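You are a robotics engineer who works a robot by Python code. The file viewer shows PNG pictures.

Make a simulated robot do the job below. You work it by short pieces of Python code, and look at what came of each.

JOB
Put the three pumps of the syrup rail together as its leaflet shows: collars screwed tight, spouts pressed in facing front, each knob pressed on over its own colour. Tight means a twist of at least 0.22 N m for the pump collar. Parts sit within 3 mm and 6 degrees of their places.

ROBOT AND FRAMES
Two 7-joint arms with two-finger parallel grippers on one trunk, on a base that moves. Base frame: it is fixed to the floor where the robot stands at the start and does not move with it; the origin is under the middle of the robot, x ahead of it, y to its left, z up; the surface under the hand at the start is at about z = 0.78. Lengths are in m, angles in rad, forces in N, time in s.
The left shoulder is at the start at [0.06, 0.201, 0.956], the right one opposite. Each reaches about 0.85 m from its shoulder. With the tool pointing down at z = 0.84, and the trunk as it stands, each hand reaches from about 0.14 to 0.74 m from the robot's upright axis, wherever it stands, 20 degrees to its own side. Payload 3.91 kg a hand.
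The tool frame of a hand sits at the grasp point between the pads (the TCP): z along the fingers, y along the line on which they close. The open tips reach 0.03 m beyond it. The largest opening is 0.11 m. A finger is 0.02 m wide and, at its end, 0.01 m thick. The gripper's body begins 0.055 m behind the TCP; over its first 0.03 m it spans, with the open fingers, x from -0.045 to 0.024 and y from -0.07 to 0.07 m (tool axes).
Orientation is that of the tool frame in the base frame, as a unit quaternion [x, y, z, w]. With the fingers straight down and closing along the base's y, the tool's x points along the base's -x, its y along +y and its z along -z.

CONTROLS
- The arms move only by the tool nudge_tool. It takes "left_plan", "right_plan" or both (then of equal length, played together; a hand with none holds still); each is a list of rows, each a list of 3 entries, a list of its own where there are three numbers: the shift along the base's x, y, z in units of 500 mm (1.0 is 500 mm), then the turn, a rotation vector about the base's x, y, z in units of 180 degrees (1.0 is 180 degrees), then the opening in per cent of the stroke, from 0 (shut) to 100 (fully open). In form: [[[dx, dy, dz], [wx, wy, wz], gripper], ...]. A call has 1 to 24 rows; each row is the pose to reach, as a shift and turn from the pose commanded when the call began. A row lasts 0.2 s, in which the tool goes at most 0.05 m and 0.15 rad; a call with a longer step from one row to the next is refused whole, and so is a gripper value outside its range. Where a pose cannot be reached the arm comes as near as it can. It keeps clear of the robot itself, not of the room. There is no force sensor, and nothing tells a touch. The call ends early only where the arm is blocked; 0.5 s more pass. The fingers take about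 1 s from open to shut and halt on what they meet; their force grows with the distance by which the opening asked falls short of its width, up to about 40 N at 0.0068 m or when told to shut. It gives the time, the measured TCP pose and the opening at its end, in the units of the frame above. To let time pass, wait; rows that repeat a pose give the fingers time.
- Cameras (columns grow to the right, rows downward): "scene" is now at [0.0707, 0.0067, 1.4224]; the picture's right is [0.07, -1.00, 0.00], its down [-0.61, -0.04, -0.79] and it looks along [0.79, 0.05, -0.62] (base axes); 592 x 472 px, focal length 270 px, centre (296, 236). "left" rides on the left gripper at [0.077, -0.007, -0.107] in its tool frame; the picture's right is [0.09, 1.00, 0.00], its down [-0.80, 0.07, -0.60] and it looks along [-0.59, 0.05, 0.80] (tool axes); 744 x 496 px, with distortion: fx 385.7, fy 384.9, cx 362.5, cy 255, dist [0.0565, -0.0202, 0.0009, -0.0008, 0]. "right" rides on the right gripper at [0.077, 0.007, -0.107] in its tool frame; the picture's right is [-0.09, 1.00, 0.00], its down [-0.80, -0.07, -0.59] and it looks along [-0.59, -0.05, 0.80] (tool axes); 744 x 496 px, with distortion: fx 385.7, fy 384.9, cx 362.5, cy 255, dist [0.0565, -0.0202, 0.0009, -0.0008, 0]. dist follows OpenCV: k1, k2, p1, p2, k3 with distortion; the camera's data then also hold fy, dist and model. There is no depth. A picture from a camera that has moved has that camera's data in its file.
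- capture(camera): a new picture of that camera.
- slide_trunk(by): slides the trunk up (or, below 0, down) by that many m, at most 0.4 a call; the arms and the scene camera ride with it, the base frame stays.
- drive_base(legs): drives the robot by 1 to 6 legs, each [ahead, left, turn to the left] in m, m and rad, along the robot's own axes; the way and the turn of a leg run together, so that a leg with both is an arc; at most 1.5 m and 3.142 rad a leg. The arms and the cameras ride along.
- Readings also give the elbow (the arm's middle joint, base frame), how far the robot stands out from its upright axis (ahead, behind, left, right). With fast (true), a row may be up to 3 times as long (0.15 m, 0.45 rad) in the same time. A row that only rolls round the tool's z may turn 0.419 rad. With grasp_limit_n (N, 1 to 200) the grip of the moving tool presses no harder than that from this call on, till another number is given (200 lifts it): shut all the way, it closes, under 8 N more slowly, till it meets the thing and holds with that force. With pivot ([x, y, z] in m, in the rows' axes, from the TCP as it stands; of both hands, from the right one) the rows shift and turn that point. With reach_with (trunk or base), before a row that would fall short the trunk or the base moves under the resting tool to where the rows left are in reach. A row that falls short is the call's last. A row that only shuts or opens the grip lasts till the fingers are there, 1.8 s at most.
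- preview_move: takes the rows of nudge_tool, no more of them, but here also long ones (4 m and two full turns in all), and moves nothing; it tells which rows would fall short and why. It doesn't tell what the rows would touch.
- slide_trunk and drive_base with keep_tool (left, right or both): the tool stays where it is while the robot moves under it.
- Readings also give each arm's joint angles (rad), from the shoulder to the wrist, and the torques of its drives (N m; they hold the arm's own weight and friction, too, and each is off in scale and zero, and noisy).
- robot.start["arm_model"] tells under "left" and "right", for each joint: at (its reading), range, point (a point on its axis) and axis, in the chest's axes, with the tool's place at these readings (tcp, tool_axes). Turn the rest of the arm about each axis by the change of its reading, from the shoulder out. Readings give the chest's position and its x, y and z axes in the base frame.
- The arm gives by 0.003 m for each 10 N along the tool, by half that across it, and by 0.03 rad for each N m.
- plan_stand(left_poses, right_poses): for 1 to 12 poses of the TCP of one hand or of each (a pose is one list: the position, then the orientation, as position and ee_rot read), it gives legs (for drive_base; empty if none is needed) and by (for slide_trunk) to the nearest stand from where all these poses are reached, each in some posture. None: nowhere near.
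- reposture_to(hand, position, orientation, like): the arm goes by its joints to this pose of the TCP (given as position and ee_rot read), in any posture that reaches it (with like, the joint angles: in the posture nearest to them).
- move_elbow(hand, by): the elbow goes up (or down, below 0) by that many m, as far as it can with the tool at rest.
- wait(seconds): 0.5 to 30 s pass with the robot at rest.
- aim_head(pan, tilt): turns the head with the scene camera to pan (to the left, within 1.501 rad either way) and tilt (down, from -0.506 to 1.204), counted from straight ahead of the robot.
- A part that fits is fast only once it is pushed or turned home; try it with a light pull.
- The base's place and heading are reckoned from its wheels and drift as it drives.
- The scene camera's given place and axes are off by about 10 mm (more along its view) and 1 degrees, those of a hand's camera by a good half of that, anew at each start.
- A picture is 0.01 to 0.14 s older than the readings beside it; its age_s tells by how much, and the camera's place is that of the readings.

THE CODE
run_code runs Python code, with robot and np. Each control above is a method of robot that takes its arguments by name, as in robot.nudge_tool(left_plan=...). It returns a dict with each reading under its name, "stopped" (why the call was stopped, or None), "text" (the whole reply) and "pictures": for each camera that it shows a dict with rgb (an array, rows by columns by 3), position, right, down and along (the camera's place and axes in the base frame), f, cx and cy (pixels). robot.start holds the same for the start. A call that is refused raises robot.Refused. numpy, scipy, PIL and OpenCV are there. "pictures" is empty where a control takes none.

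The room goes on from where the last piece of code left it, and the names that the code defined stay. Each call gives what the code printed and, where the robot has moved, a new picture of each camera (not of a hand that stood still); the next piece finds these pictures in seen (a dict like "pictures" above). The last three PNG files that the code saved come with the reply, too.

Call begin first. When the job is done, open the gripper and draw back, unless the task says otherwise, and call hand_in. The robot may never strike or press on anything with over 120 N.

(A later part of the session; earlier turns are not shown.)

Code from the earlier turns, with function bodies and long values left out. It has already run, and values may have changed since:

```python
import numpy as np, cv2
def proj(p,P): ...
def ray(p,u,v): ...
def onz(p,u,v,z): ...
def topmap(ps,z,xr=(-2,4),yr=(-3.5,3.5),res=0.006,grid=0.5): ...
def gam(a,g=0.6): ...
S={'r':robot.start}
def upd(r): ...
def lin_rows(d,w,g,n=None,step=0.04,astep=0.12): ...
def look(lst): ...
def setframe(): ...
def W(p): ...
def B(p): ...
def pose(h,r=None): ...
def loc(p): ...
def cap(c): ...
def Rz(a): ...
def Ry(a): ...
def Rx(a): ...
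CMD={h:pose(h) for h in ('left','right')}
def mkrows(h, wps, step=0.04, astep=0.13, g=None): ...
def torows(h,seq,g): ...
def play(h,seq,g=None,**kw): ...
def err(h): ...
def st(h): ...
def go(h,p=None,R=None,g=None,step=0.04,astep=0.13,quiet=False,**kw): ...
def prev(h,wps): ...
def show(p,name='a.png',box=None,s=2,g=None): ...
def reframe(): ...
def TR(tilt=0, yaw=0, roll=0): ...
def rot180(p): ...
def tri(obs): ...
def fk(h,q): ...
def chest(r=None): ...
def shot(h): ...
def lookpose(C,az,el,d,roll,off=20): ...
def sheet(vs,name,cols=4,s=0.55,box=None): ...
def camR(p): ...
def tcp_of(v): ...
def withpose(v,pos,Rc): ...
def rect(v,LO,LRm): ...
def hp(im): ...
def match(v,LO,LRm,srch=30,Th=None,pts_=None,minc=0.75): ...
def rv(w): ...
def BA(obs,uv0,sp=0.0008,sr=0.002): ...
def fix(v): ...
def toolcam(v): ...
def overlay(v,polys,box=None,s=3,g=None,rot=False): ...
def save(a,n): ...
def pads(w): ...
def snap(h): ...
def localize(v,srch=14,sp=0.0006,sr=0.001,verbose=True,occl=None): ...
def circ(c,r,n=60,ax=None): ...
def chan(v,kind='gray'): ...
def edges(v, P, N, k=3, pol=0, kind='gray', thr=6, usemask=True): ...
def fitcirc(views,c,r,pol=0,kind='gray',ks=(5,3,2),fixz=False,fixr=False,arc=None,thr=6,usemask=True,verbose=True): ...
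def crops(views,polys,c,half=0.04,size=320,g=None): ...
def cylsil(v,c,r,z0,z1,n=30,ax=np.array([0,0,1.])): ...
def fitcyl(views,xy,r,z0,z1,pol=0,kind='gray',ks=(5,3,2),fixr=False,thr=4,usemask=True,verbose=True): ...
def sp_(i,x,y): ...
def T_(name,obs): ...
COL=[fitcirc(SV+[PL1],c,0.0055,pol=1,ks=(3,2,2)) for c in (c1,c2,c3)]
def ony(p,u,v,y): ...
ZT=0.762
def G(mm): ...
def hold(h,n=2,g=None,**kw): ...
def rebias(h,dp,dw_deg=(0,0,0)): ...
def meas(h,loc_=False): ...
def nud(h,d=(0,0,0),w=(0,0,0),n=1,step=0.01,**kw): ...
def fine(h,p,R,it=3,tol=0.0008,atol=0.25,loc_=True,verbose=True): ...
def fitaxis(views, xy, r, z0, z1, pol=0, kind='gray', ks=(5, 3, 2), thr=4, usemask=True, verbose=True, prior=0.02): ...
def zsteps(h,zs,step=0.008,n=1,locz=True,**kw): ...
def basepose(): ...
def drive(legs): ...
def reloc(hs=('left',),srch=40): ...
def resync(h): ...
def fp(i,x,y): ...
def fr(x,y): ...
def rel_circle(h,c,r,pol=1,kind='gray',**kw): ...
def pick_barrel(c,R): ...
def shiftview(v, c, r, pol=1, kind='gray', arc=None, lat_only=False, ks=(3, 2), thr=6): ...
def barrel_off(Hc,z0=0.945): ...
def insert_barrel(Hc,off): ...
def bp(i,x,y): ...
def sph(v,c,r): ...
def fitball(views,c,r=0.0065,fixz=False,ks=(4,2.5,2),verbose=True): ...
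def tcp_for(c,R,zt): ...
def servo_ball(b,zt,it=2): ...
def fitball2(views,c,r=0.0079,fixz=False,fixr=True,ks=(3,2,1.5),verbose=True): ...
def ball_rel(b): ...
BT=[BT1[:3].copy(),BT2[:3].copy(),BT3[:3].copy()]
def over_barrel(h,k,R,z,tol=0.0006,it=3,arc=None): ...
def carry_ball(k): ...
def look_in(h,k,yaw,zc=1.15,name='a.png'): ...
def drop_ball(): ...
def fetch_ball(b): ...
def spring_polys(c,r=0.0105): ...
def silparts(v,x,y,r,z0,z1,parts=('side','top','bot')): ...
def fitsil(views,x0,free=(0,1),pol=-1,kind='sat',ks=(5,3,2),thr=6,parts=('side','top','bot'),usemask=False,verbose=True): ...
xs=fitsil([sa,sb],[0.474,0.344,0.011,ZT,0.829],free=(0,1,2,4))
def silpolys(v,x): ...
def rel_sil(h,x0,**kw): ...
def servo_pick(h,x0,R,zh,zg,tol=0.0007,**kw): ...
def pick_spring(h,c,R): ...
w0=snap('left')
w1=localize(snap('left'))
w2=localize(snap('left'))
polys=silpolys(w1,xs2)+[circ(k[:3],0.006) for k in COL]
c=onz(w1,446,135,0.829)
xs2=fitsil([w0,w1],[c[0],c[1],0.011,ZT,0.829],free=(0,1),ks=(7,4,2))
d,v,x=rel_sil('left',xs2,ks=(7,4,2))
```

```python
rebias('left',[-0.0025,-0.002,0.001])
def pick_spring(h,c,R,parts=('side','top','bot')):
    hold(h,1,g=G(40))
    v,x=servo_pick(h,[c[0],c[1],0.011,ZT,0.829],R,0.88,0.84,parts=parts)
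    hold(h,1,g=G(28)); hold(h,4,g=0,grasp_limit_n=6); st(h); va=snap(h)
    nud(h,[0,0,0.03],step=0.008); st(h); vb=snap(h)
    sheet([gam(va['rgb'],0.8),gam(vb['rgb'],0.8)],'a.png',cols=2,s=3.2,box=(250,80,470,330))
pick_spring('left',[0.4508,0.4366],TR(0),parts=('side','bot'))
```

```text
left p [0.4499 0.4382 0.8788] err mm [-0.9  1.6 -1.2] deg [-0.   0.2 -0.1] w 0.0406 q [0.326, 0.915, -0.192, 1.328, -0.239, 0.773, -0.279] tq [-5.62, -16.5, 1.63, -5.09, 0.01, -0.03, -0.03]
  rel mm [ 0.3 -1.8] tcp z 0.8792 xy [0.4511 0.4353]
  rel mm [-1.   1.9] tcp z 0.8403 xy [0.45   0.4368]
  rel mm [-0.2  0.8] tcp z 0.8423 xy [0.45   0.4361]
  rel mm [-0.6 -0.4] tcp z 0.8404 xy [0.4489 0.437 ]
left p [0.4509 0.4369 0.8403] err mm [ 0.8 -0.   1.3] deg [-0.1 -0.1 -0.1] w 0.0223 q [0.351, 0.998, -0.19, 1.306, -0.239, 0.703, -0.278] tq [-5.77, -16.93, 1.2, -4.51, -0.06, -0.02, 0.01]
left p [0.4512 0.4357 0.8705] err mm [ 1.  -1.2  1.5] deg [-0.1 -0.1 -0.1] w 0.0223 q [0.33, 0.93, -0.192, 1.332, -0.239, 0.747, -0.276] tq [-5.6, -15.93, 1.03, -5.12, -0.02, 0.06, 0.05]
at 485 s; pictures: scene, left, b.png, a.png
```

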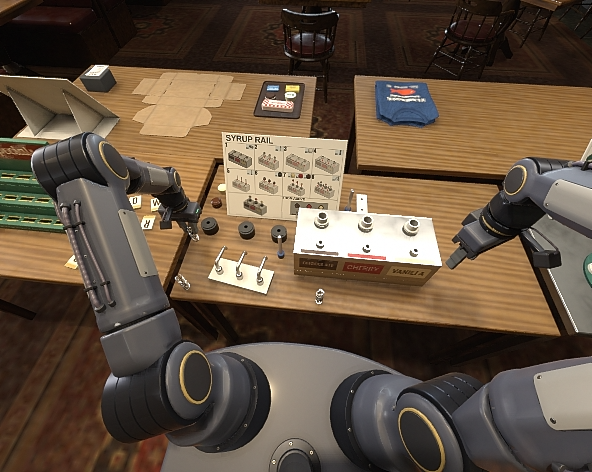

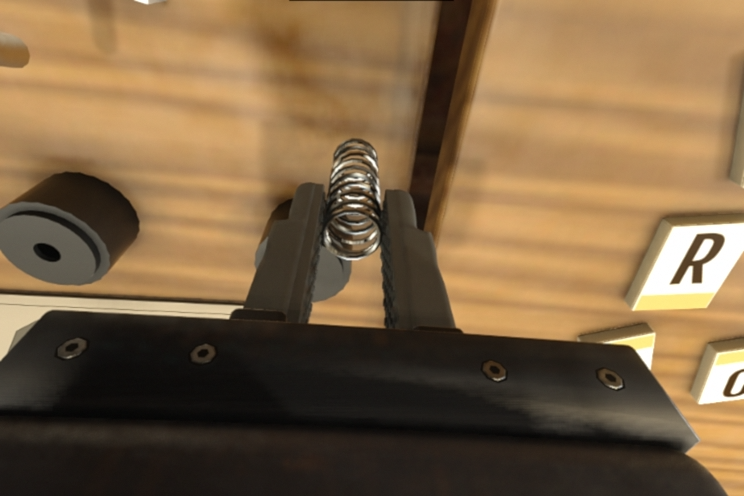

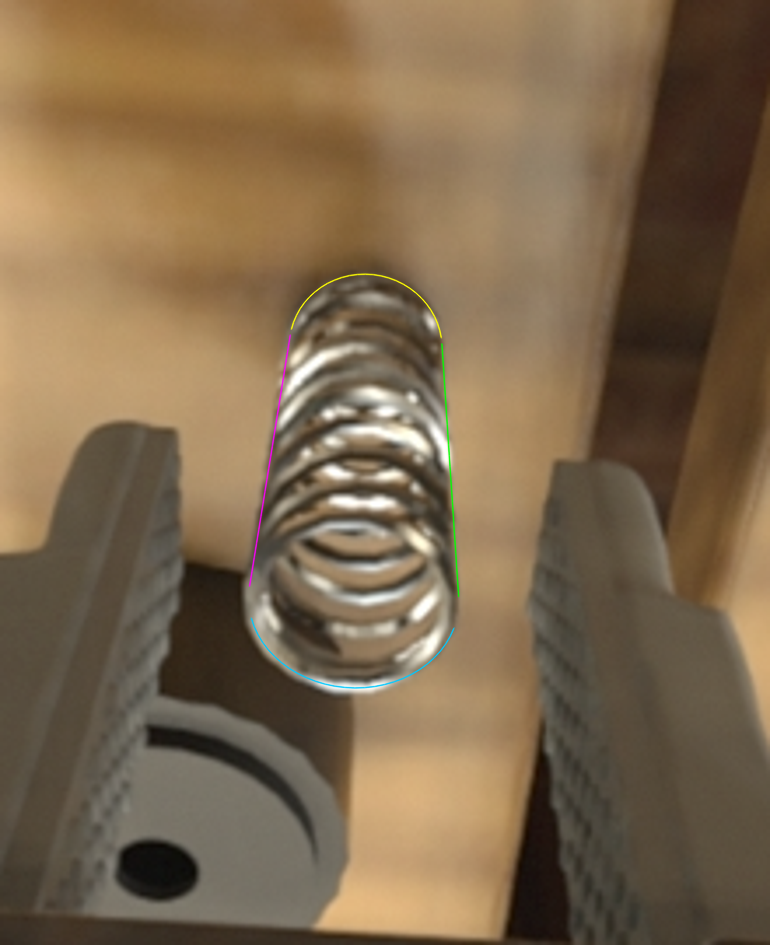

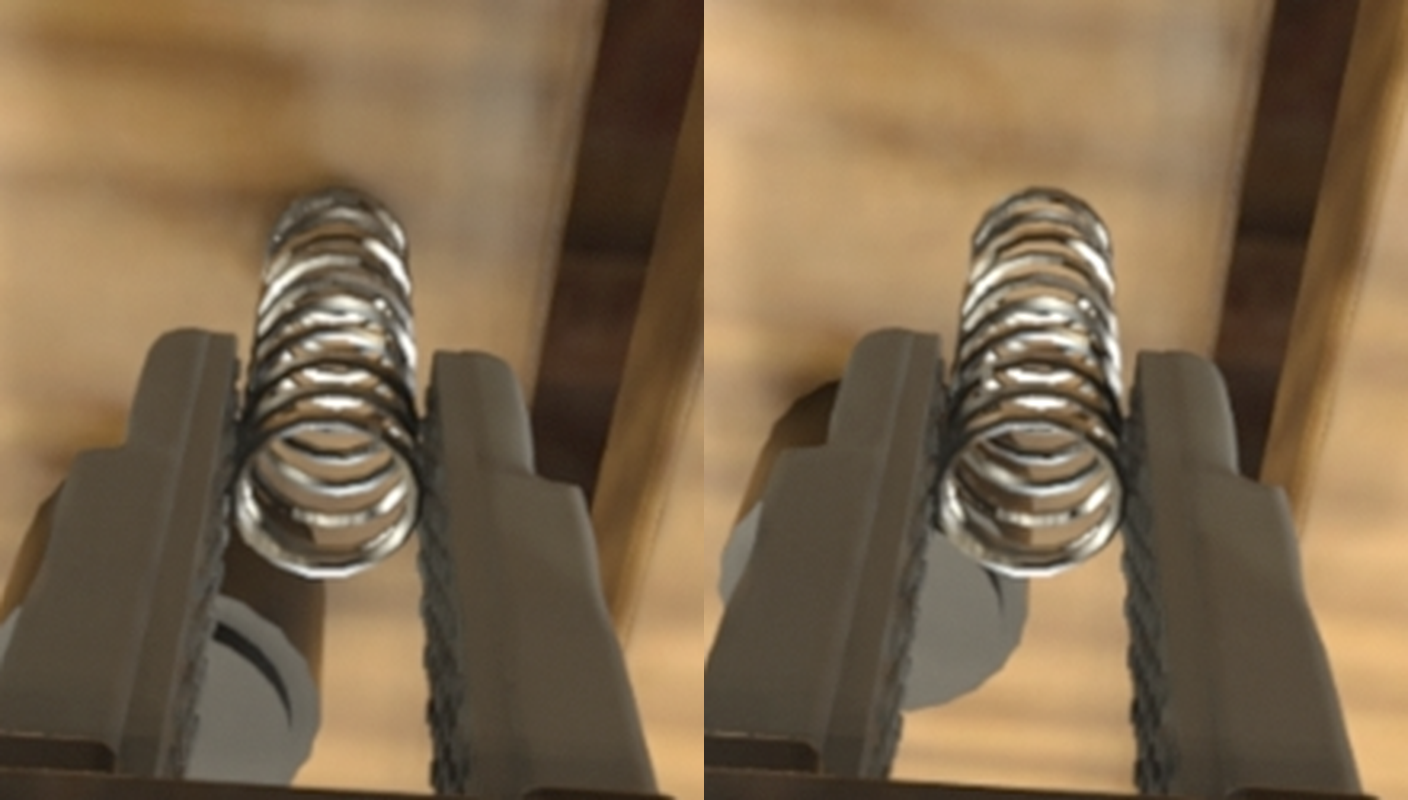

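```python
go('left',[0.451,0.436,1.07],TR(0),step=0.03)
go('right',[0.42,-0.2,1.09],TR(30,60),g=100); go('right',[0.44,-0.15,1.045],TR(47,70))
go('left',[0.47,0.15,1.08],TR(0,0,-15),step=0.03); go('left',[BT[0][0],BT[0][1],1.07],TR(0,0,-15),step=0.03)
go('left',[BT[0][0],BT[0][1],1.036],None,step=0.015); hold('left')
def mouthview(h,k,arc=(-1,-0.1)):
    v=localize(snap(h),verbose=False)
    x=fitcirc([v],BT[k],0.0122,pol=1,fixz=True,fixr=True,arc=arc,usemask=False,verbose=False,ks=(4,3,2))
    print(h,'n',v.get('n',0),'mouth',x[:2].round(4),'d',((x[:2]-BT[k][:2])*1000).round(1),'tcp',v['tp'].round(4))
    return v,x
def pair(k,ha,hb,tip,r,half=0.035):
    va,xa=mouthview(ha,k); vb,xb=mouthview(hb,k)
    c=va['tp']+va['tR']@np.asarray(tip); off=c[:2]-xa[:2]; print('own-camera offset mm',(off*1000).round(2),'gap',round((c[2]-BT[k][2])*1000,1))
    cb=np.array([*(xb[:2]+off),c[2]])
    sheet(crops([va],[circ(xa[:3],0.0122),circ(c,r)],BT[k]+[0,0,0.015],half,750,0.7)+[np.ascontiguousarray(i[::-1,::-1]) for i in crops([vb],[circ(xb[:3],0.0122),circ(cb,r)]+[P for P,N in cylsil(vb,cb,r,0,0.05)],BT[k]+[0,0,0.02],half,750,0.7)],'a.png',cols=2,s=1)
    return off,va,vb,xa,xb
off,va,vb,xa,xb=pair(0,'left','right',[0.0003,0,0.0783],0.0113)
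```

```text
left p [0.4495 0.4364 1.071 ] err mm [-1.5  0.4  1. ] deg [-0.1 -0.2 -0.1] w 0.0223 q [0.199, 0.588, -0.188, 1.269, -0.241, 1.176, -0.278] tq [-5.2, -13.85, 1.67, -6.99, 0.0, 0.06, -0.03]
right p [ 0.4181 -0.2     1.0902] err mm [-1.9 -0.   0.2] deg [ 0.2 -0.1 -0.2] w 0.1099 q [-0.051, 0.358, -0.272, 1.773, 0.353, 0.817, -1.497] tq [-4.72, -8.79, 1.99, -4.33, 0.33, -0.17, -0.04]
right p [ 0.4382 -0.1506  1.0473] err mm [-1.8 -0.6  2.3] deg [ 0.2  0.  -0.2] w 0.1099 q [0.211, 0.546, -0.03, 1.759, 0.719, 0.805, -2.002] tq [-5.83, -11.46, 2.59, -3.32, 0.43, 0.39, -0.01]
left p [0.468  0.1492 1.0835] err mm [-2.  -0.8  3.5] deg [ 0.  -0.2 -0.2] w 0.0223 q [-0.297, 0.709, -0.077, 1.363, -0.314, 1.168, 0.105] tq [-5.37, -14.08, 1.78, -6.3, -0.04, -0.14, -0.05]
left p [0.4833 0.0057 1.0701] err mm [ 0.7 -2.5  0.1] deg [ 0.1 -0.2 -0. ] w 0.0223 q [-0.497, 0.958, -0.049, 1.096, -0.288, 1.257, 0.312] tq [-6.11, -16.01, 1.93, -6.53, 0.05, -0.12, 0.0]
left p [0.4823 0.0075 1.0362] err mm [-0.3 -0.7  0.2] deg [ 0.  -0.2 -0.2] w 0.0223 q [-0.48, 0.995, -0.054, 1.141, -0.295, 1.171, 0.316] tq [-5.49, -16.78, 1.73, -6.28, -0.05, -0.14, -0.01]
left n 32 mouth [0.4827 0.0084] d [0.1 0.2] tcp [0.4842 0.009  1.0366]
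right n 110 mouth [0.4828 0.0089] d [0.2 0.7] tcp [ 0.4393 -0.1515  1.0471]
own-camera offset mm [1.4  0.48] gap 11.2
at 496 s; pictures: scene, right, left, a.png
```

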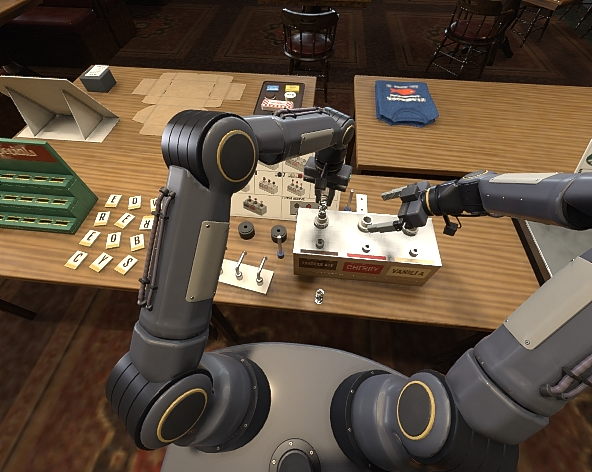

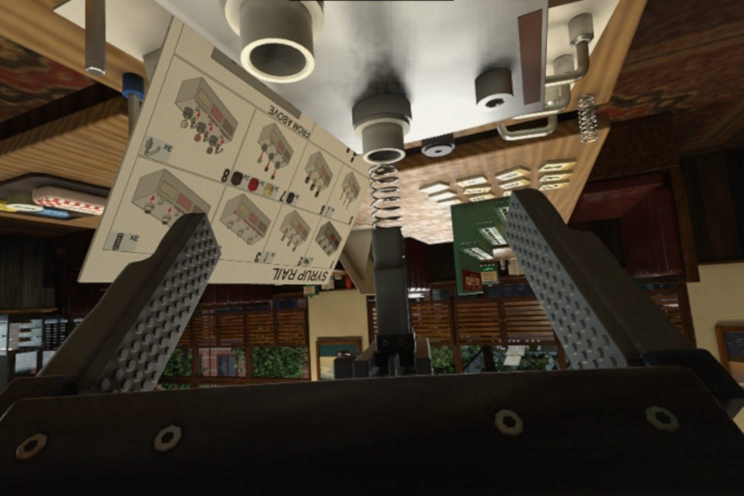

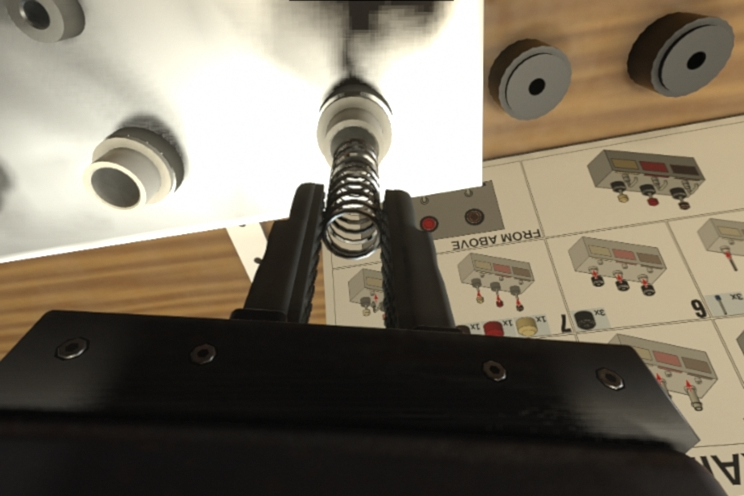

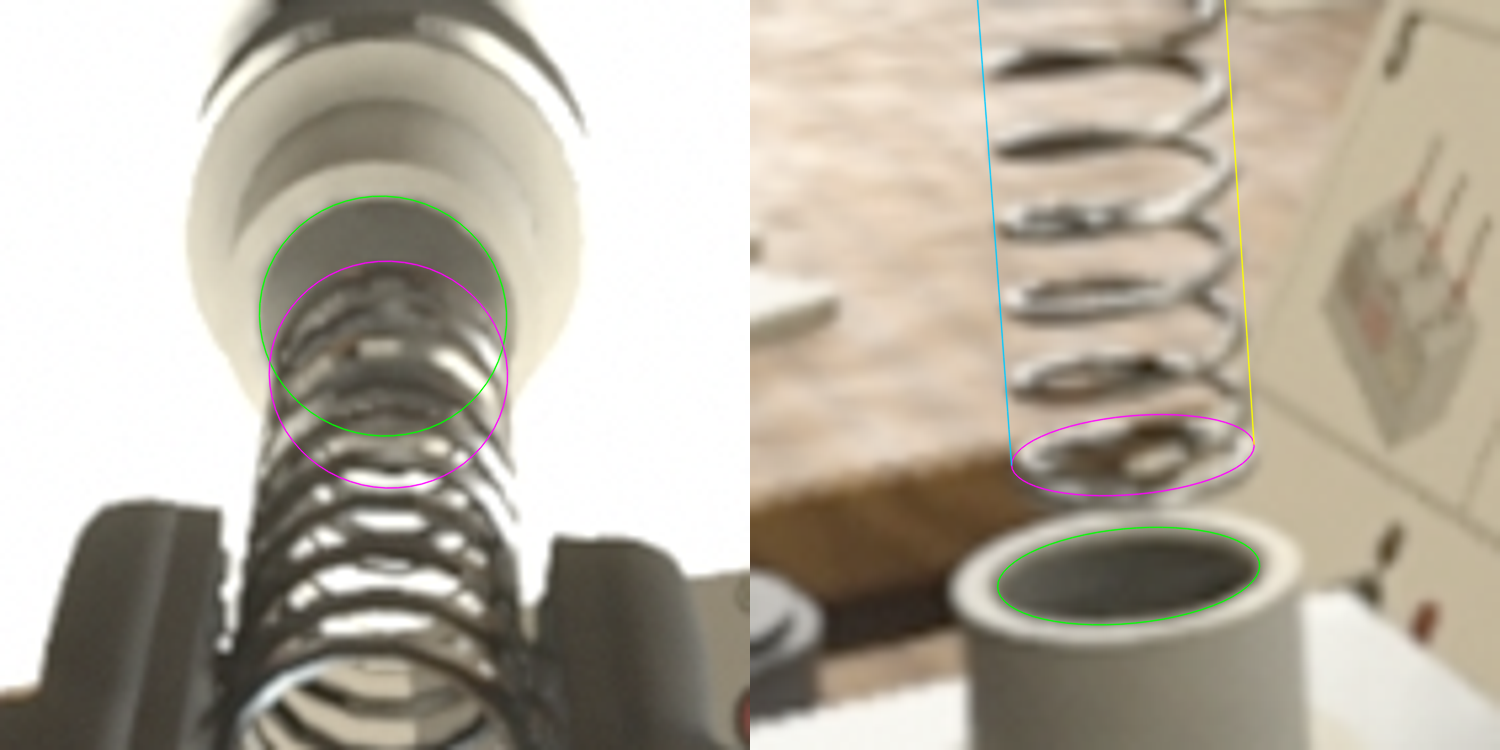

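```python
def align(k,ha,hb,tip,r,gap=0.004,tol=0.0004,it=4):
    for i in range(it):
        off,va,vb,xa,xb=pair(k,ha,hb,tip,r)
        c=va['tp']+va['tR']@np.asarray(tip); dz=BT[k][2]+gap-c[2]
        if np.abs(off).max()<tol and abs(dz)<0.002: return True
        assert np.abs(off).max()<0.005
        if i<it-1: nud(ha,[-0.85*off[0],-0.85*off[1],dz if abs(dz)>0.002 else 0],n=2,step=0.005)
    return np.abs(off).max()<0.0007
TIP=[0.0003,0,0.079]
ok=align(0,'left','right',TIP,0.0113); print(ok)
if ok:
    nud('left',[0,0,-0.012],step=0.003,n=2); st('left')
    va=snap('left'); vb=snap('right')
    sheet(crops([va],[],BT[0]+[0,0,0.015],0.035,750,0.7)+[np.ascontiguousarray(i[::-1,::-1]) for i in crops([vb],[],BT[0]+[0,0,0.02],0.035,750,0.7)],'b.png',cols=2,s=1)
```

```text
left n 32 mouth [0.4827 0.0084] d [0.1 0.2] tcp [0.4842 0.009  1.0366]
right n 109 mouth [0.4828 0.0089] d [0.2 0.7] tcp [ 0.4393 -0.1515  1.0471]
own-camera offset mm [1.4  0.47] gap 10.5
left n 28 mouth [0.482 0.009] d [-0.5  0.8] tcp [0.4828 0.0087 1.0291]
right n 109 mouth [0.4828 0.0088] d [0.3 0.6] tcp [ 0.4393 -0.1515  1.0471]
own-camera offset mm [ 0.69 -0.35] gap 3.0
left n 28 mouth [0.4824 0.0092] d [-0.2  1. ] tcp [0.4829 0.0086 1.0294]
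right n 110 mouth [0.4828 0.0088] d [0.2 0.6] tcp [ 0.4393 -0.1515  1.0471]
own-camera offset mm [ 0.52 -0.63] gap 3.3
left n 29 mouth [0.482 0.009] d [-0.6  0.8] tcp [0.4818 0.0095 1.0294]
right n 109 mouth [0.4828 0.0089] d [0.2 0.7] tcp [ 0.4393 -0.1515  1.0471]
own-camera offset mm [-0.11  0.44] gap 3.3
True
left p [0.4805 0.0084 1.0179] err mm [ 0.2 -0.2  0.4] deg [ 0.  -0.2 -0.2] w 0.0223 q [-0.473, 1.011, -0.058, 1.175, -0.298, 1.122, 0.321] tq [-5.77, -16.15, 1.87, -6.09, -0.03, -0.05, -0.01]
at 500 s; pictures: scene, left, a.png, b.png
```

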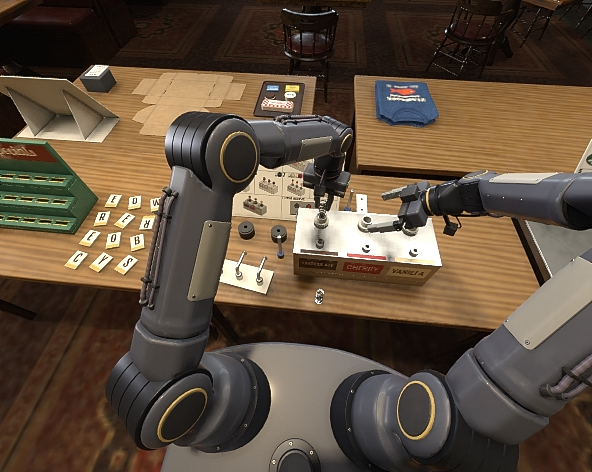

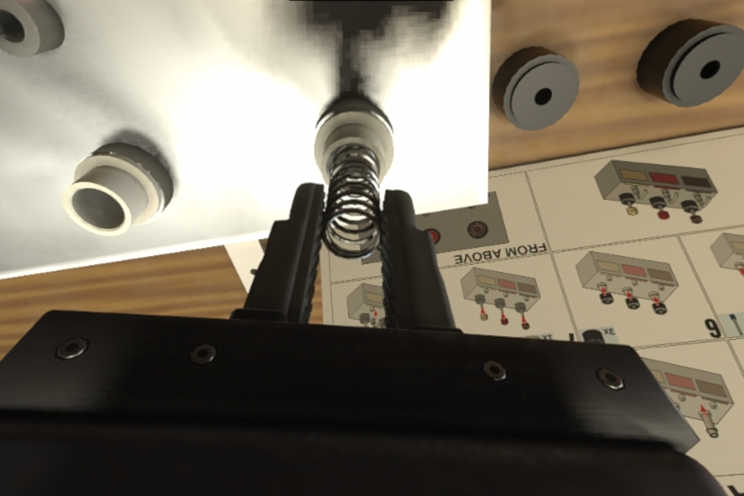

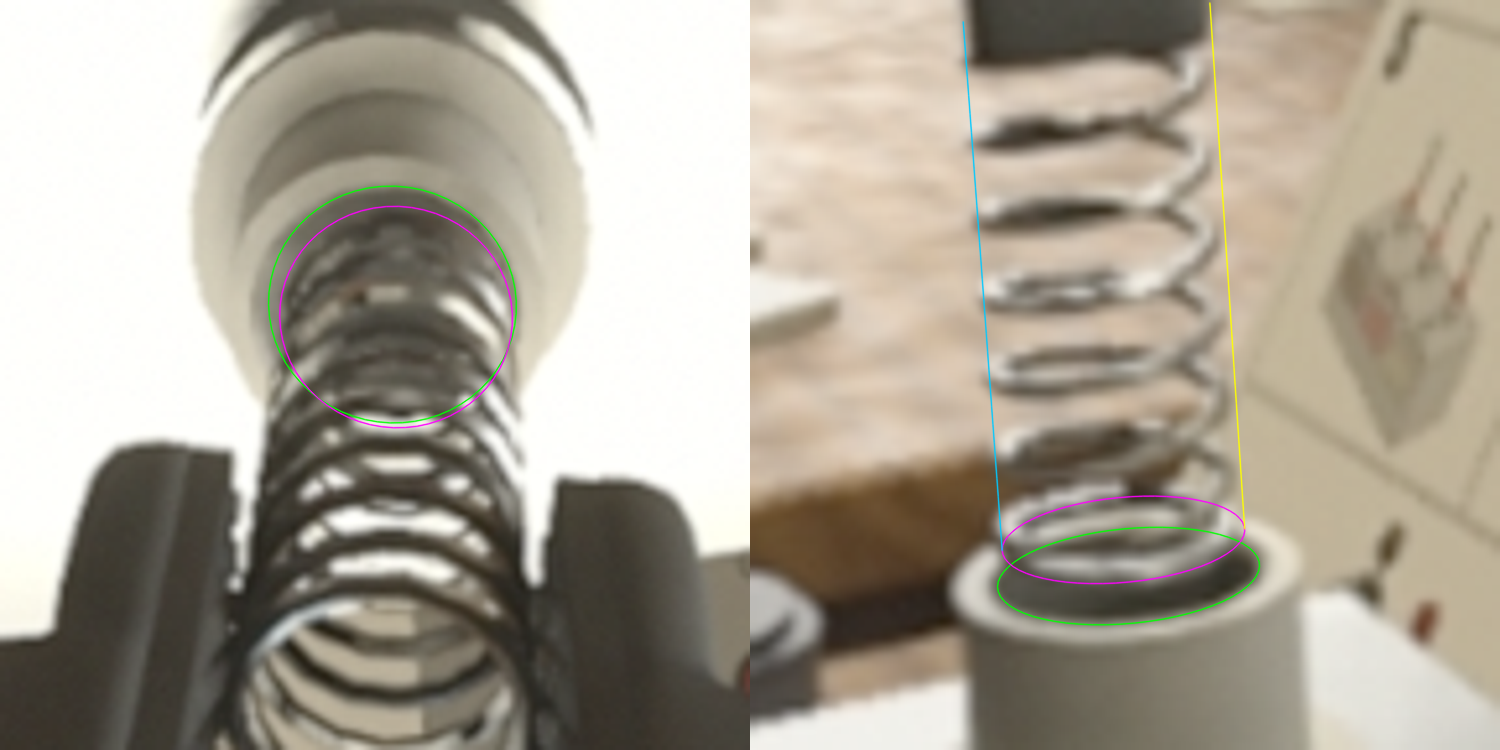

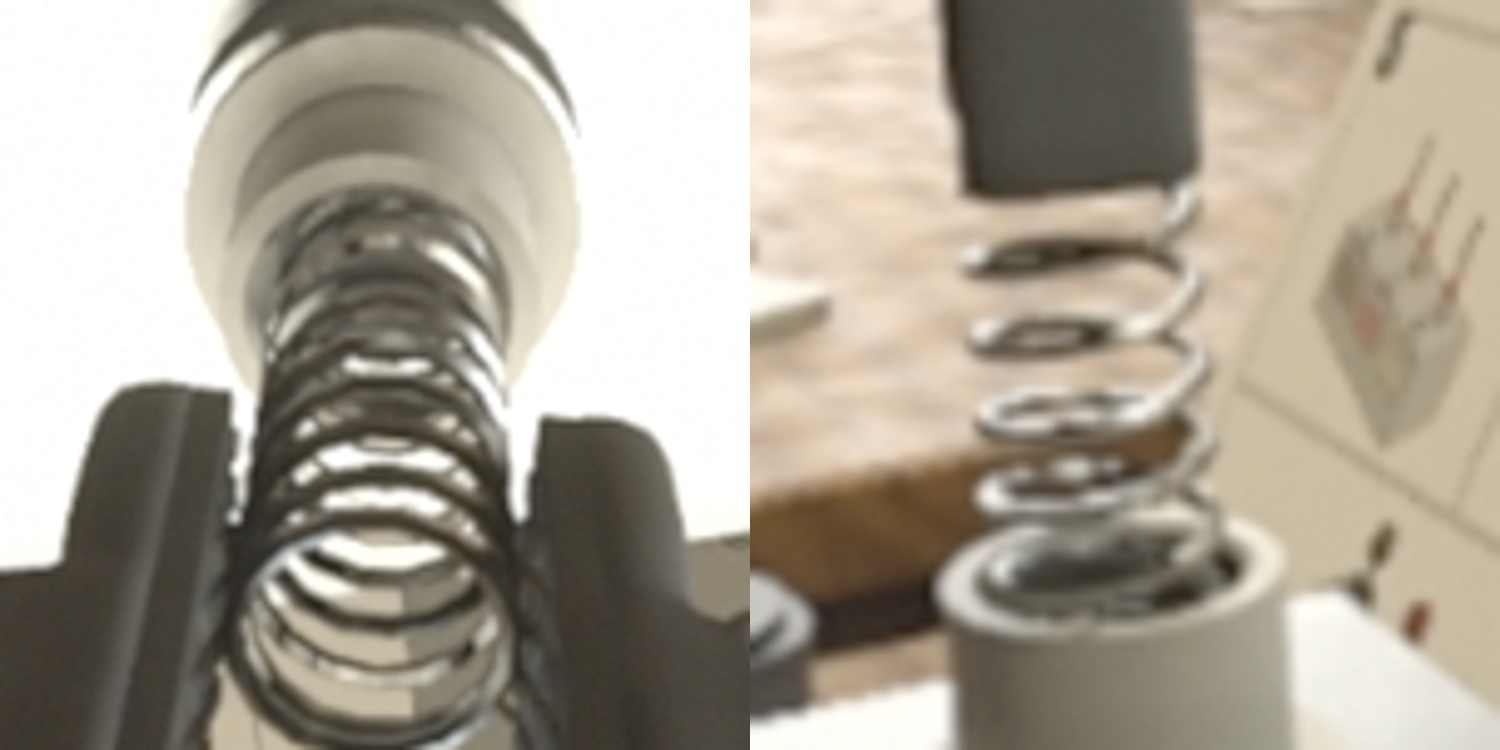

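```python
def finish_spring(h):
    nud(h,[0,0,0.9795-CMD[h][0][2]],step=0.006,n=2); st(h)
    va=snap(h)
    hold(h,3,g=G(32)); hold(h,3); vb=snap(h); nud(h,[0,0,0.05],step=0.02)
    sheet([gam(va['rgb'],0.7),gam(vb['rgb'],0.7)],'b.png',cols=2,s=3.2,box=(250,80,470,330))
nud('left',[0.0006,0,0]); finish_spring('left')
v=look_in('left',0,-20)
```

```text
left p [0.4823 0.0089 0.9795] err mm [1.3 0.2 0. ] deg [ 0.  -0.2 -0.2] w 0.0223 q [-0.454, 1.068, -0.066, 1.194, -0.305, 1.04, 0.326] tq [-6.14, -16.87, 1.95, -5.73, -0.03, -0.01, -0.02]
left p [ 0.5301 -0.0066  1.0285] err mm [-0.8 -0.4  1.4] deg [ 0.   0.1 -0.1] w 0.0323 q [-0.428, 1.447, -0.031, 0.281, -0.264, 1.803, 0.094] tq [-7.07, -18.67, 0.44, -6.81, -0.05, 0.21, 0.01]
at 507 s; pictures: scene, left, b.png, a.png
```

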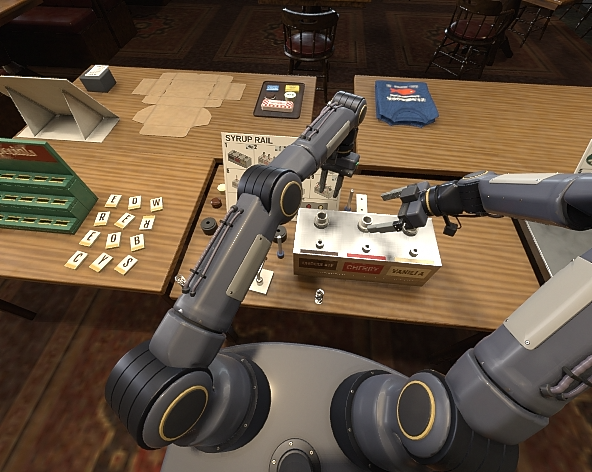

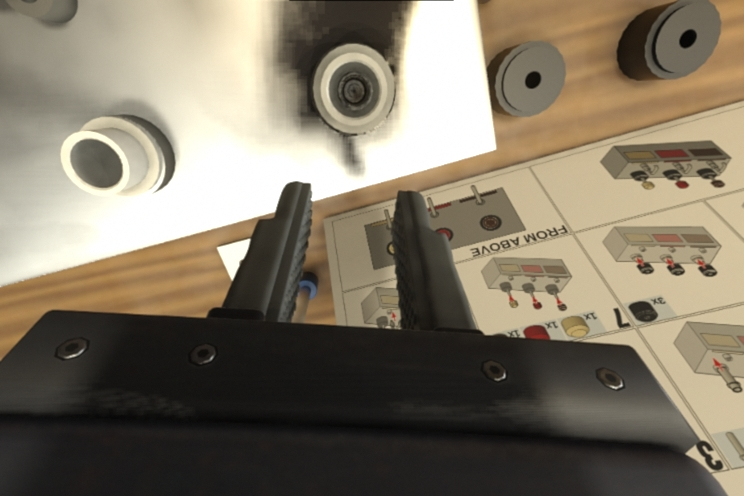

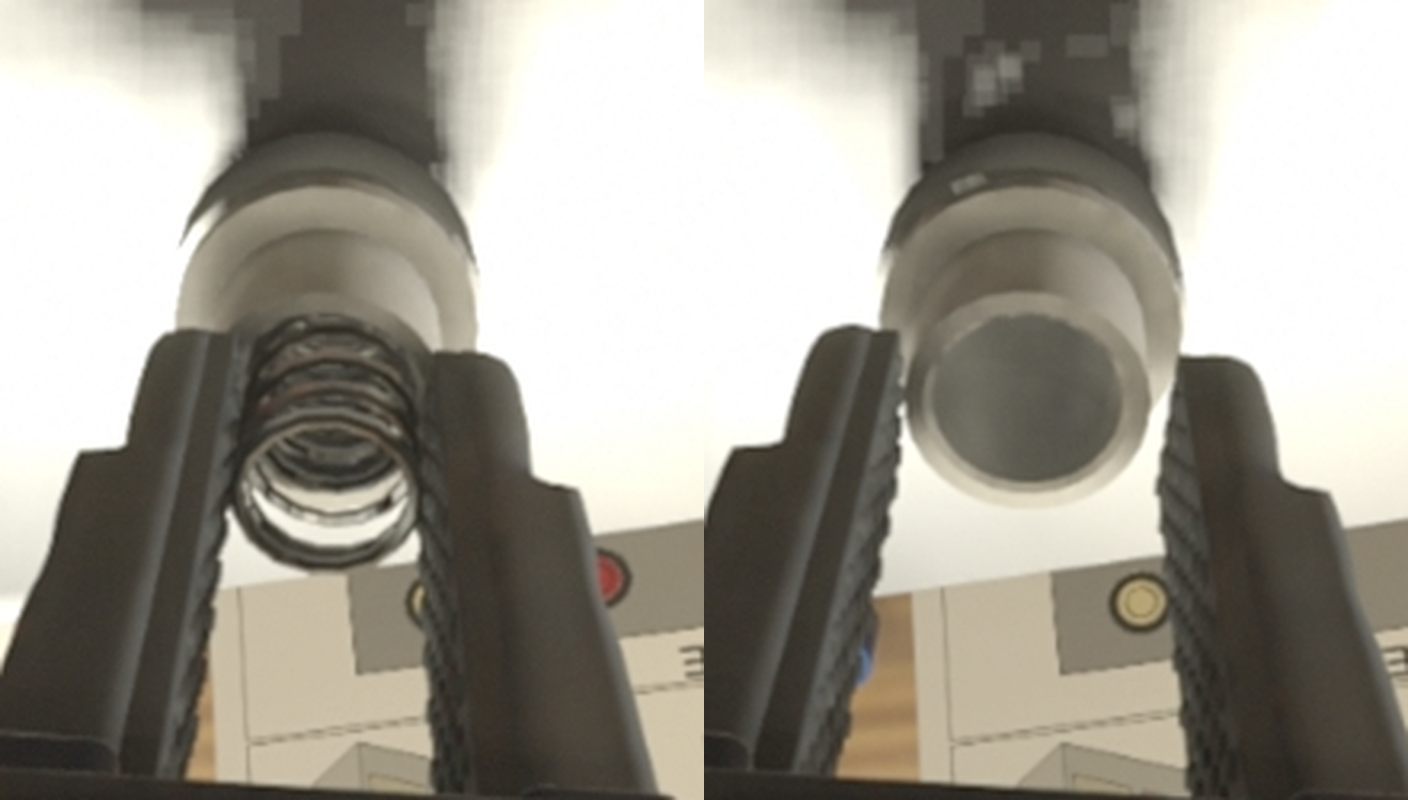

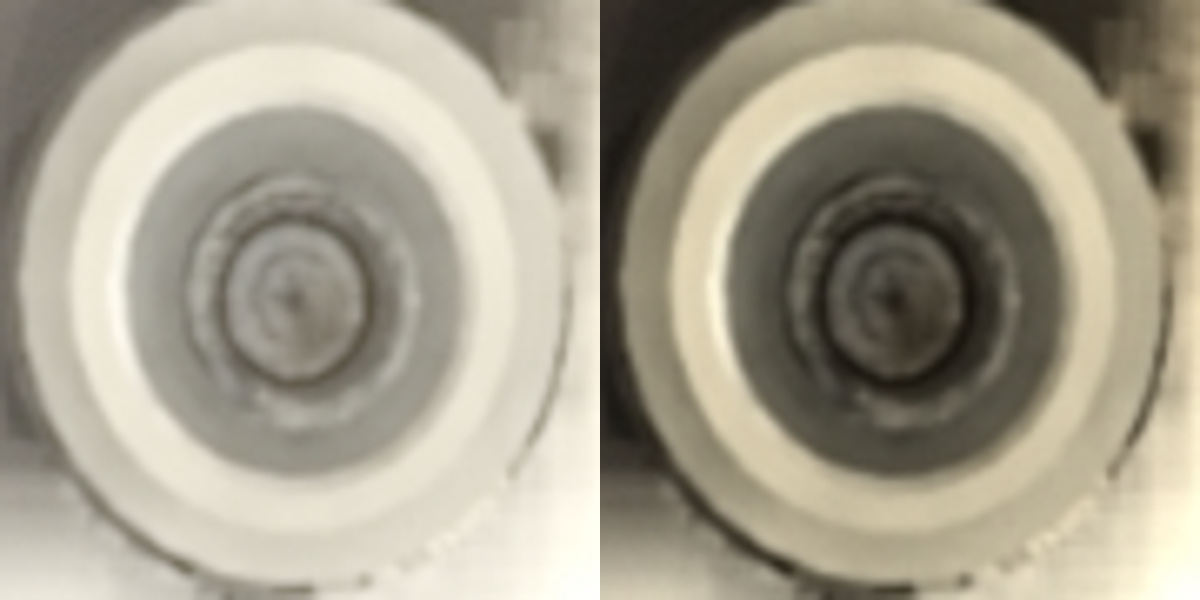

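```python
go('left',[0.42,0.2,1.08],TR(0),g=G(40)); go('left',[0.2875,0.4264,1.0],TR(0)); go('left',[0.2875,0.4264,0.885],TR(0),step=0.02); hold('left',3)
d,v,x=rel_sil('left',[0.2875,0.4264,0.011,ZT,0.829],ks=(7,4,2))
save(overlay(v,silpolys(v,x),(200,40,520,330),3,0.8),'b.png')
```

```text
left p [0.4205 0.1988 1.0801] err mm [ 0.5 -1.2  0.1] deg [-0.3 -0.1 -0. ] w 0.0405 q [-0.262, 0.539, -0.126, 1.599, -0.318, 1.079, 0.309] tq [-5.09, -11.21, 2.06, -6.18, -0.02, 0.01, 0.05]
left p [0.289  0.427  1.0025] err mm [1.5 0.6 2.5] deg [ 0.  -0.1 -0.1] w 0.0405 q [0.269, 0.309, -0.281, 1.948, -0.321, 0.738, -0.314] tq [-3.5, -9.52, 1.21, -4.96, -0.14, 0.06, 0.01]
left p [0.2874 0.4272 0.8849] err mm [-0.1  0.8 -0.1] deg [ 0.  -0.1 -0. ] w 0.0405 q [0.374, 0.621, -0.288, 1.957, -0.319, 0.4, -0.314] tq [-3.6, -12.53, 0.49, -2.66, -0.11, -0.15, -0.1]
  rel mm [ 0.2 -2.2] tcp z 0.8861 xy [0.288 0.425]
at 514 s; pictures: scene, left, b.png
```

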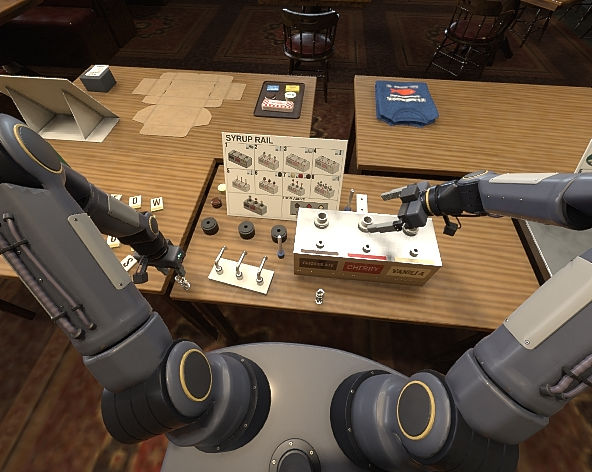

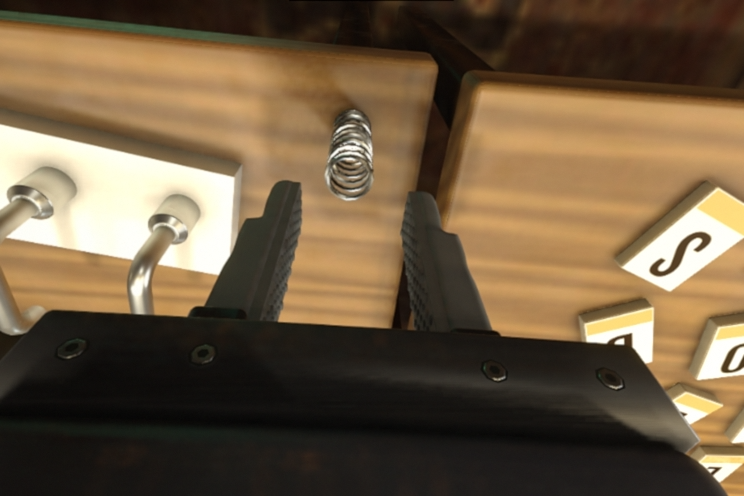

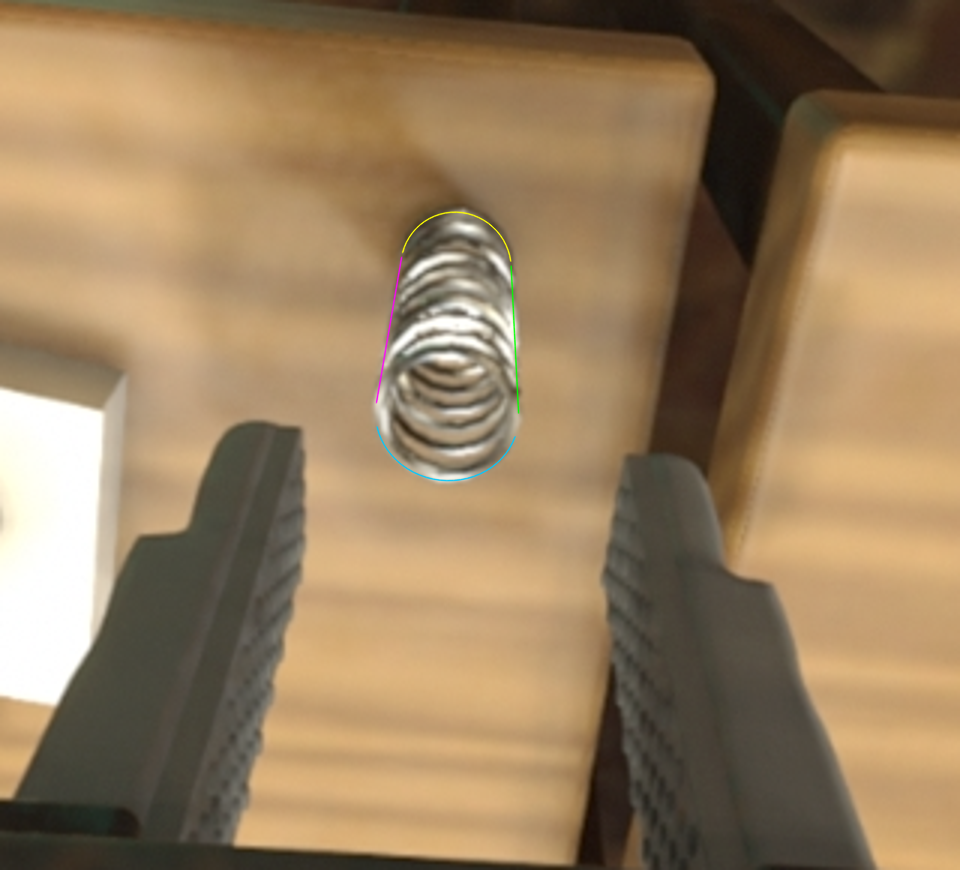

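```python
pick_spring('left',x,TR(0))
assert 0.021<S['r']['left_grip_width']<0.0235
go('left',[0.29,0.425,1.07],TR(0),step=0.03)
go('right',[0.44,-0.29,1.045],TR(47,70))
go('left',[0.45,0.1,1.08],TR(0,0,-15),step=0.03); go('left',[BT[1][0],BT[1][1],1.07],TR(0,0,-15),step=0.03)
go('left',[BT[1][0],BT[1][1],1.037],None,step=0.015); hold('left')
ok=align(1,'left','right',TIP,0.0113); print(ok)
```

```text
left p [0.2879 0.4259 0.88  ] err mm [-0.1  0.8  0. ] deg [ 0.  -0.1 -0. ] w 0.0405 q [0.374, 0.635, -0.29, 1.955, -0.321, 0.386, -0.311] tq [-3.61, -12.74, 0.99, -2.46, -0.07, -0.12, -0.05]
  rel mm [-0.4 -1.1] tcp z 0.8804 xy [0.2868 0.4254]
  rel mm [-0.4 -0.3] tcp z 0.8409 xy [0.2863 0.4256]
left p [0.2881 0.4253 0.8415] err mm [0.6 1.4 1.9] deg [ 0. -0. -0.] w 0.0212 q [0.407, 0.754, -0.288, 1.923, -0.321, 0.298, -0.307] tq [-4.34, -12.95, 0.87, -2.36, -0.01, -0.04, 0.01]
left p [0.2868 0.4258 0.87  ] err mm [-0.8  1.8  0.4] deg [ 0. -0. -0.] w 0.0212 q [0.382, 0.665, -0.29, 1.95, -0.319, 0.365, -0.311] tq [-3.95, -12.94, 1.02, -3.07, -0.03, 0.08, 0.0]
left p [0.2913 0.4251 1.0707] err mm [1.3 0.1 0.7] deg [ 0. -0. -0.] w 0.0212 q [0.201, 0.175, -0.265, 1.869, -0.326, 0.97, -0.297] tq [-2.72, -8.2, 1.69, -5.59, -0.03, -0.12, -0.06]
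right p [ 0.4391 -0.2906  1.0448] err mm [-0.9 -0.6 -0.2] deg [ 0.1  0.  -0.4] w 0.1099 q [0.435, 0.585, -0.124, 1.513, 0.644, 1.129, -2.107] tq [-6.78, -13.08, 2.02, -3.51, 0.45, 0.43, 0.04]
left p [0.4494 0.0993 1.0825] err mm [-0.6 -0.7  2.5] deg [ 0.1 -0.2  0.2] w 0.0212 q [-0.354, 0.719, -0.005, 1.4, -0.358, 1.166, 0.251] tq [-5.03, -13.81, 2.19, -5.93, -0.01, 0.0, -0.05]
left p [ 0.482  -0.1267  1.0704] err mm [-1.1 -0.9  0.4] deg [ 0.1 -0.2  0.2] w 0.0212 q [-0.646, 1.262, 0.028, 0.632, -0.309, 1.468, 0.459] tq [-5.73, -18.99, 1.61, -6.52, 0.0, -0.1, 0.04]
left p [ 0.4828 -0.1254  1.0374] err mm [-0.3  0.4  0.4] deg [ 0.1 -0.2  0.2] w 0.0212 q [-0.63, 1.285, 0.023, 0.689, -0.311, 1.388, 0.466] tq [-5.8, -19.12, 1.54, -6.7, -0.05, -0.11, 0.02]
left n 25 mouth [ 0.4825 -0.1255] d [-0.5  0.2] tcp [ 0.4834 -0.1241  1.0374]
right n 55 mouth [ 0.4828 -0.1247] d [-0.3  1.1] tcp [ 0.4392 -0.2912  1.0451]
own-camera offset mm [0.9  1.67] gap 11.3
left n 26 mouth [ 0.4824 -0.1252] d [-0.6  0.5] tcp [ 0.4837 -0.1264  1.0302]
right n 56 mouth [ 0.4829 -0.1245] d [-0.1  1.3] tcp [ 0.4392 -0.2911  1.0452]
own-camera offset mm [ 1.27 -0.84] gap 4.1
left n 25 mouth [ 0.4823 -0.1247] d [-0.7  1.1] tcp [ 0.4824 -0.1252  1.0309]
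right n 57 mouth [ 0.4829 -0.1246] d [-0.2  1.2] tcp [ 0.4392 -0.2912  1.0452]
own-camera offset mm [ 0.04 -0.36] gap 4.8
True
at 534 s; pictures: scene, right, left, b.png, a.png
```

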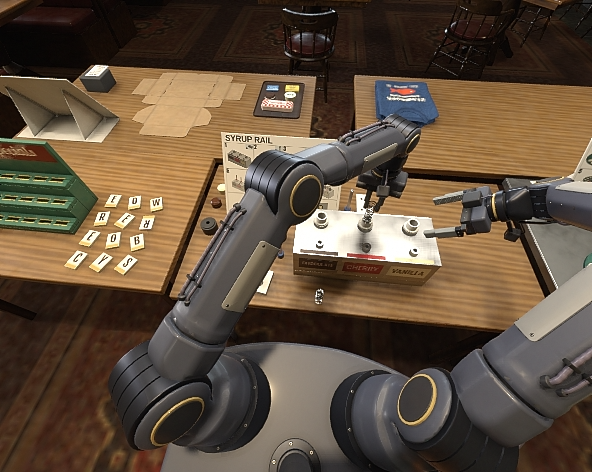

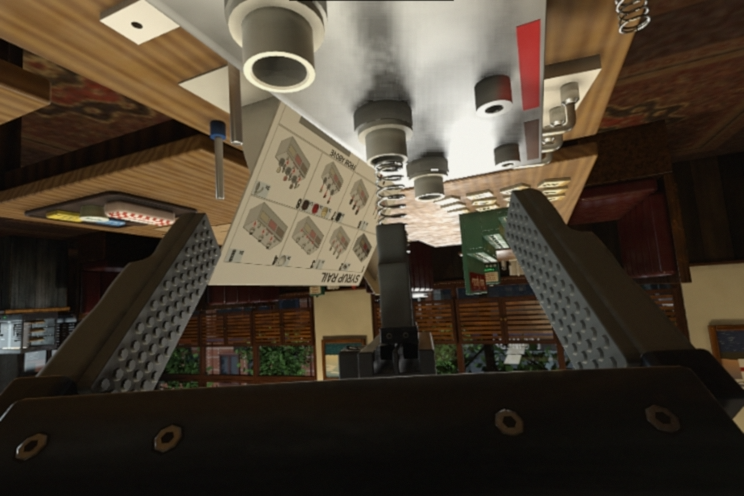

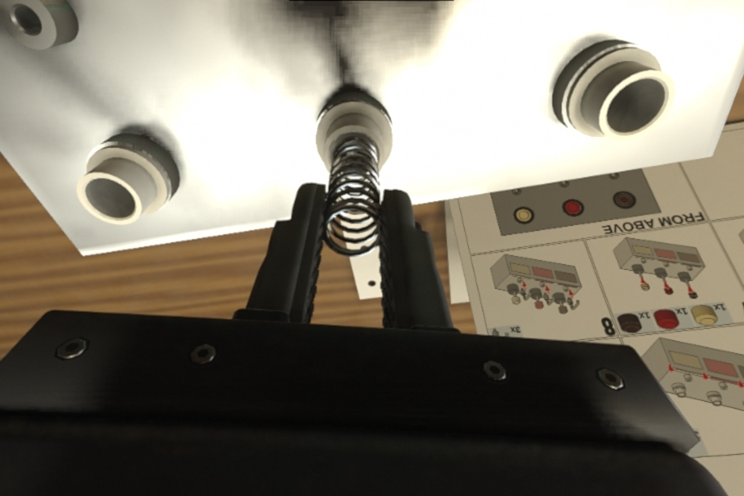

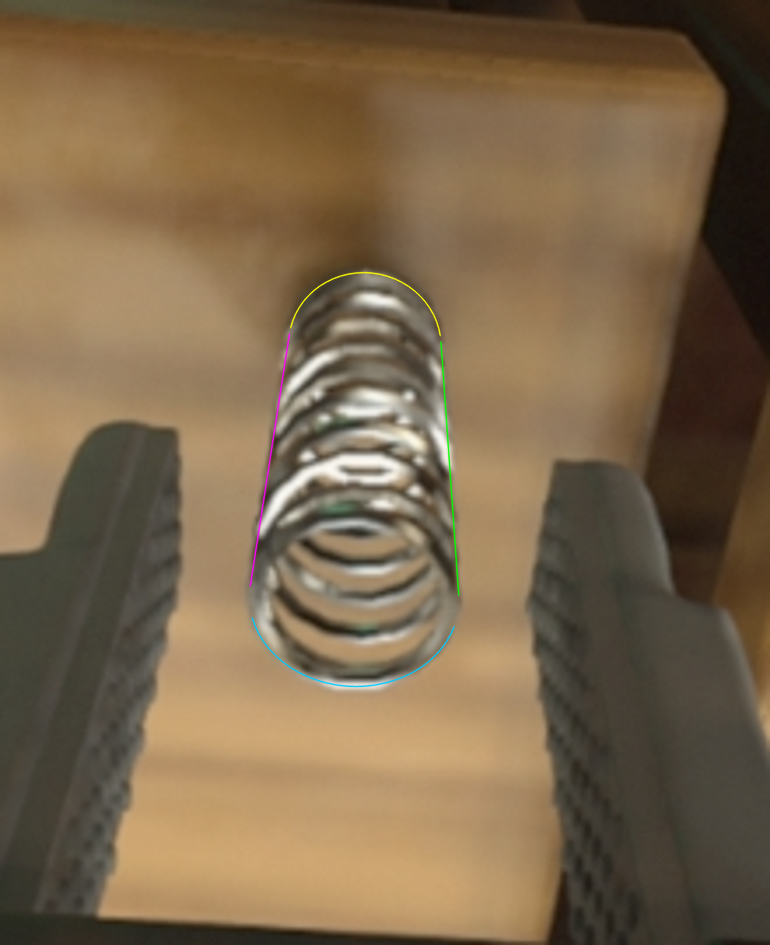

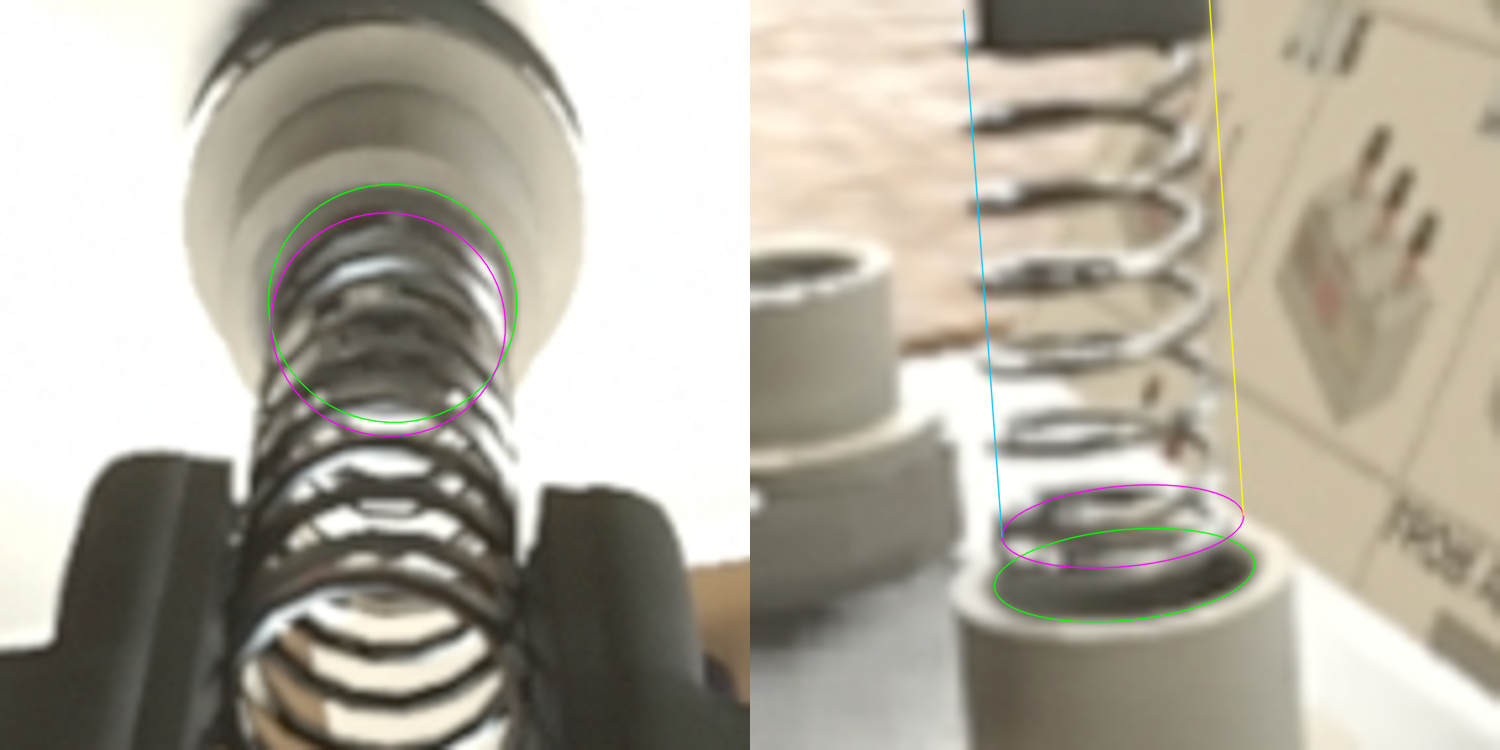

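```python
def enter(h,hb,k,dz=-0.014):
    nud(h,[0,0,dz],step=0.003,n=2); st(h)
    va=snap(h); vb=snap(hb)
    sheet(crops([va],[],BT[k]+[0,0,0.015],0.035,750,0.7)+[np.ascontiguousarray(i[::-1,::-1]) for i in crops([vb],[],BT[k]+[0,0,0.02],0.035,750,0.7)],'b.png',cols=2,s=1)
nud('left',[0.0007,0.0002,0]); enter('left','right',1)
```

```text
left p [ 0.4824 -0.1256  1.0164] err mm [0.4 0.7 0.7] deg [ 0.1 -0.2  0.2] w 0.0212 q [-0.625, 1.307, 0.019, 0.712, -0.312, 1.342, 0.473] tq [-6.1, -18.95, 1.65, -6.55, -0.06, -0.06, -0.02]
at 536 s; pictures: scene, left, b.png
```

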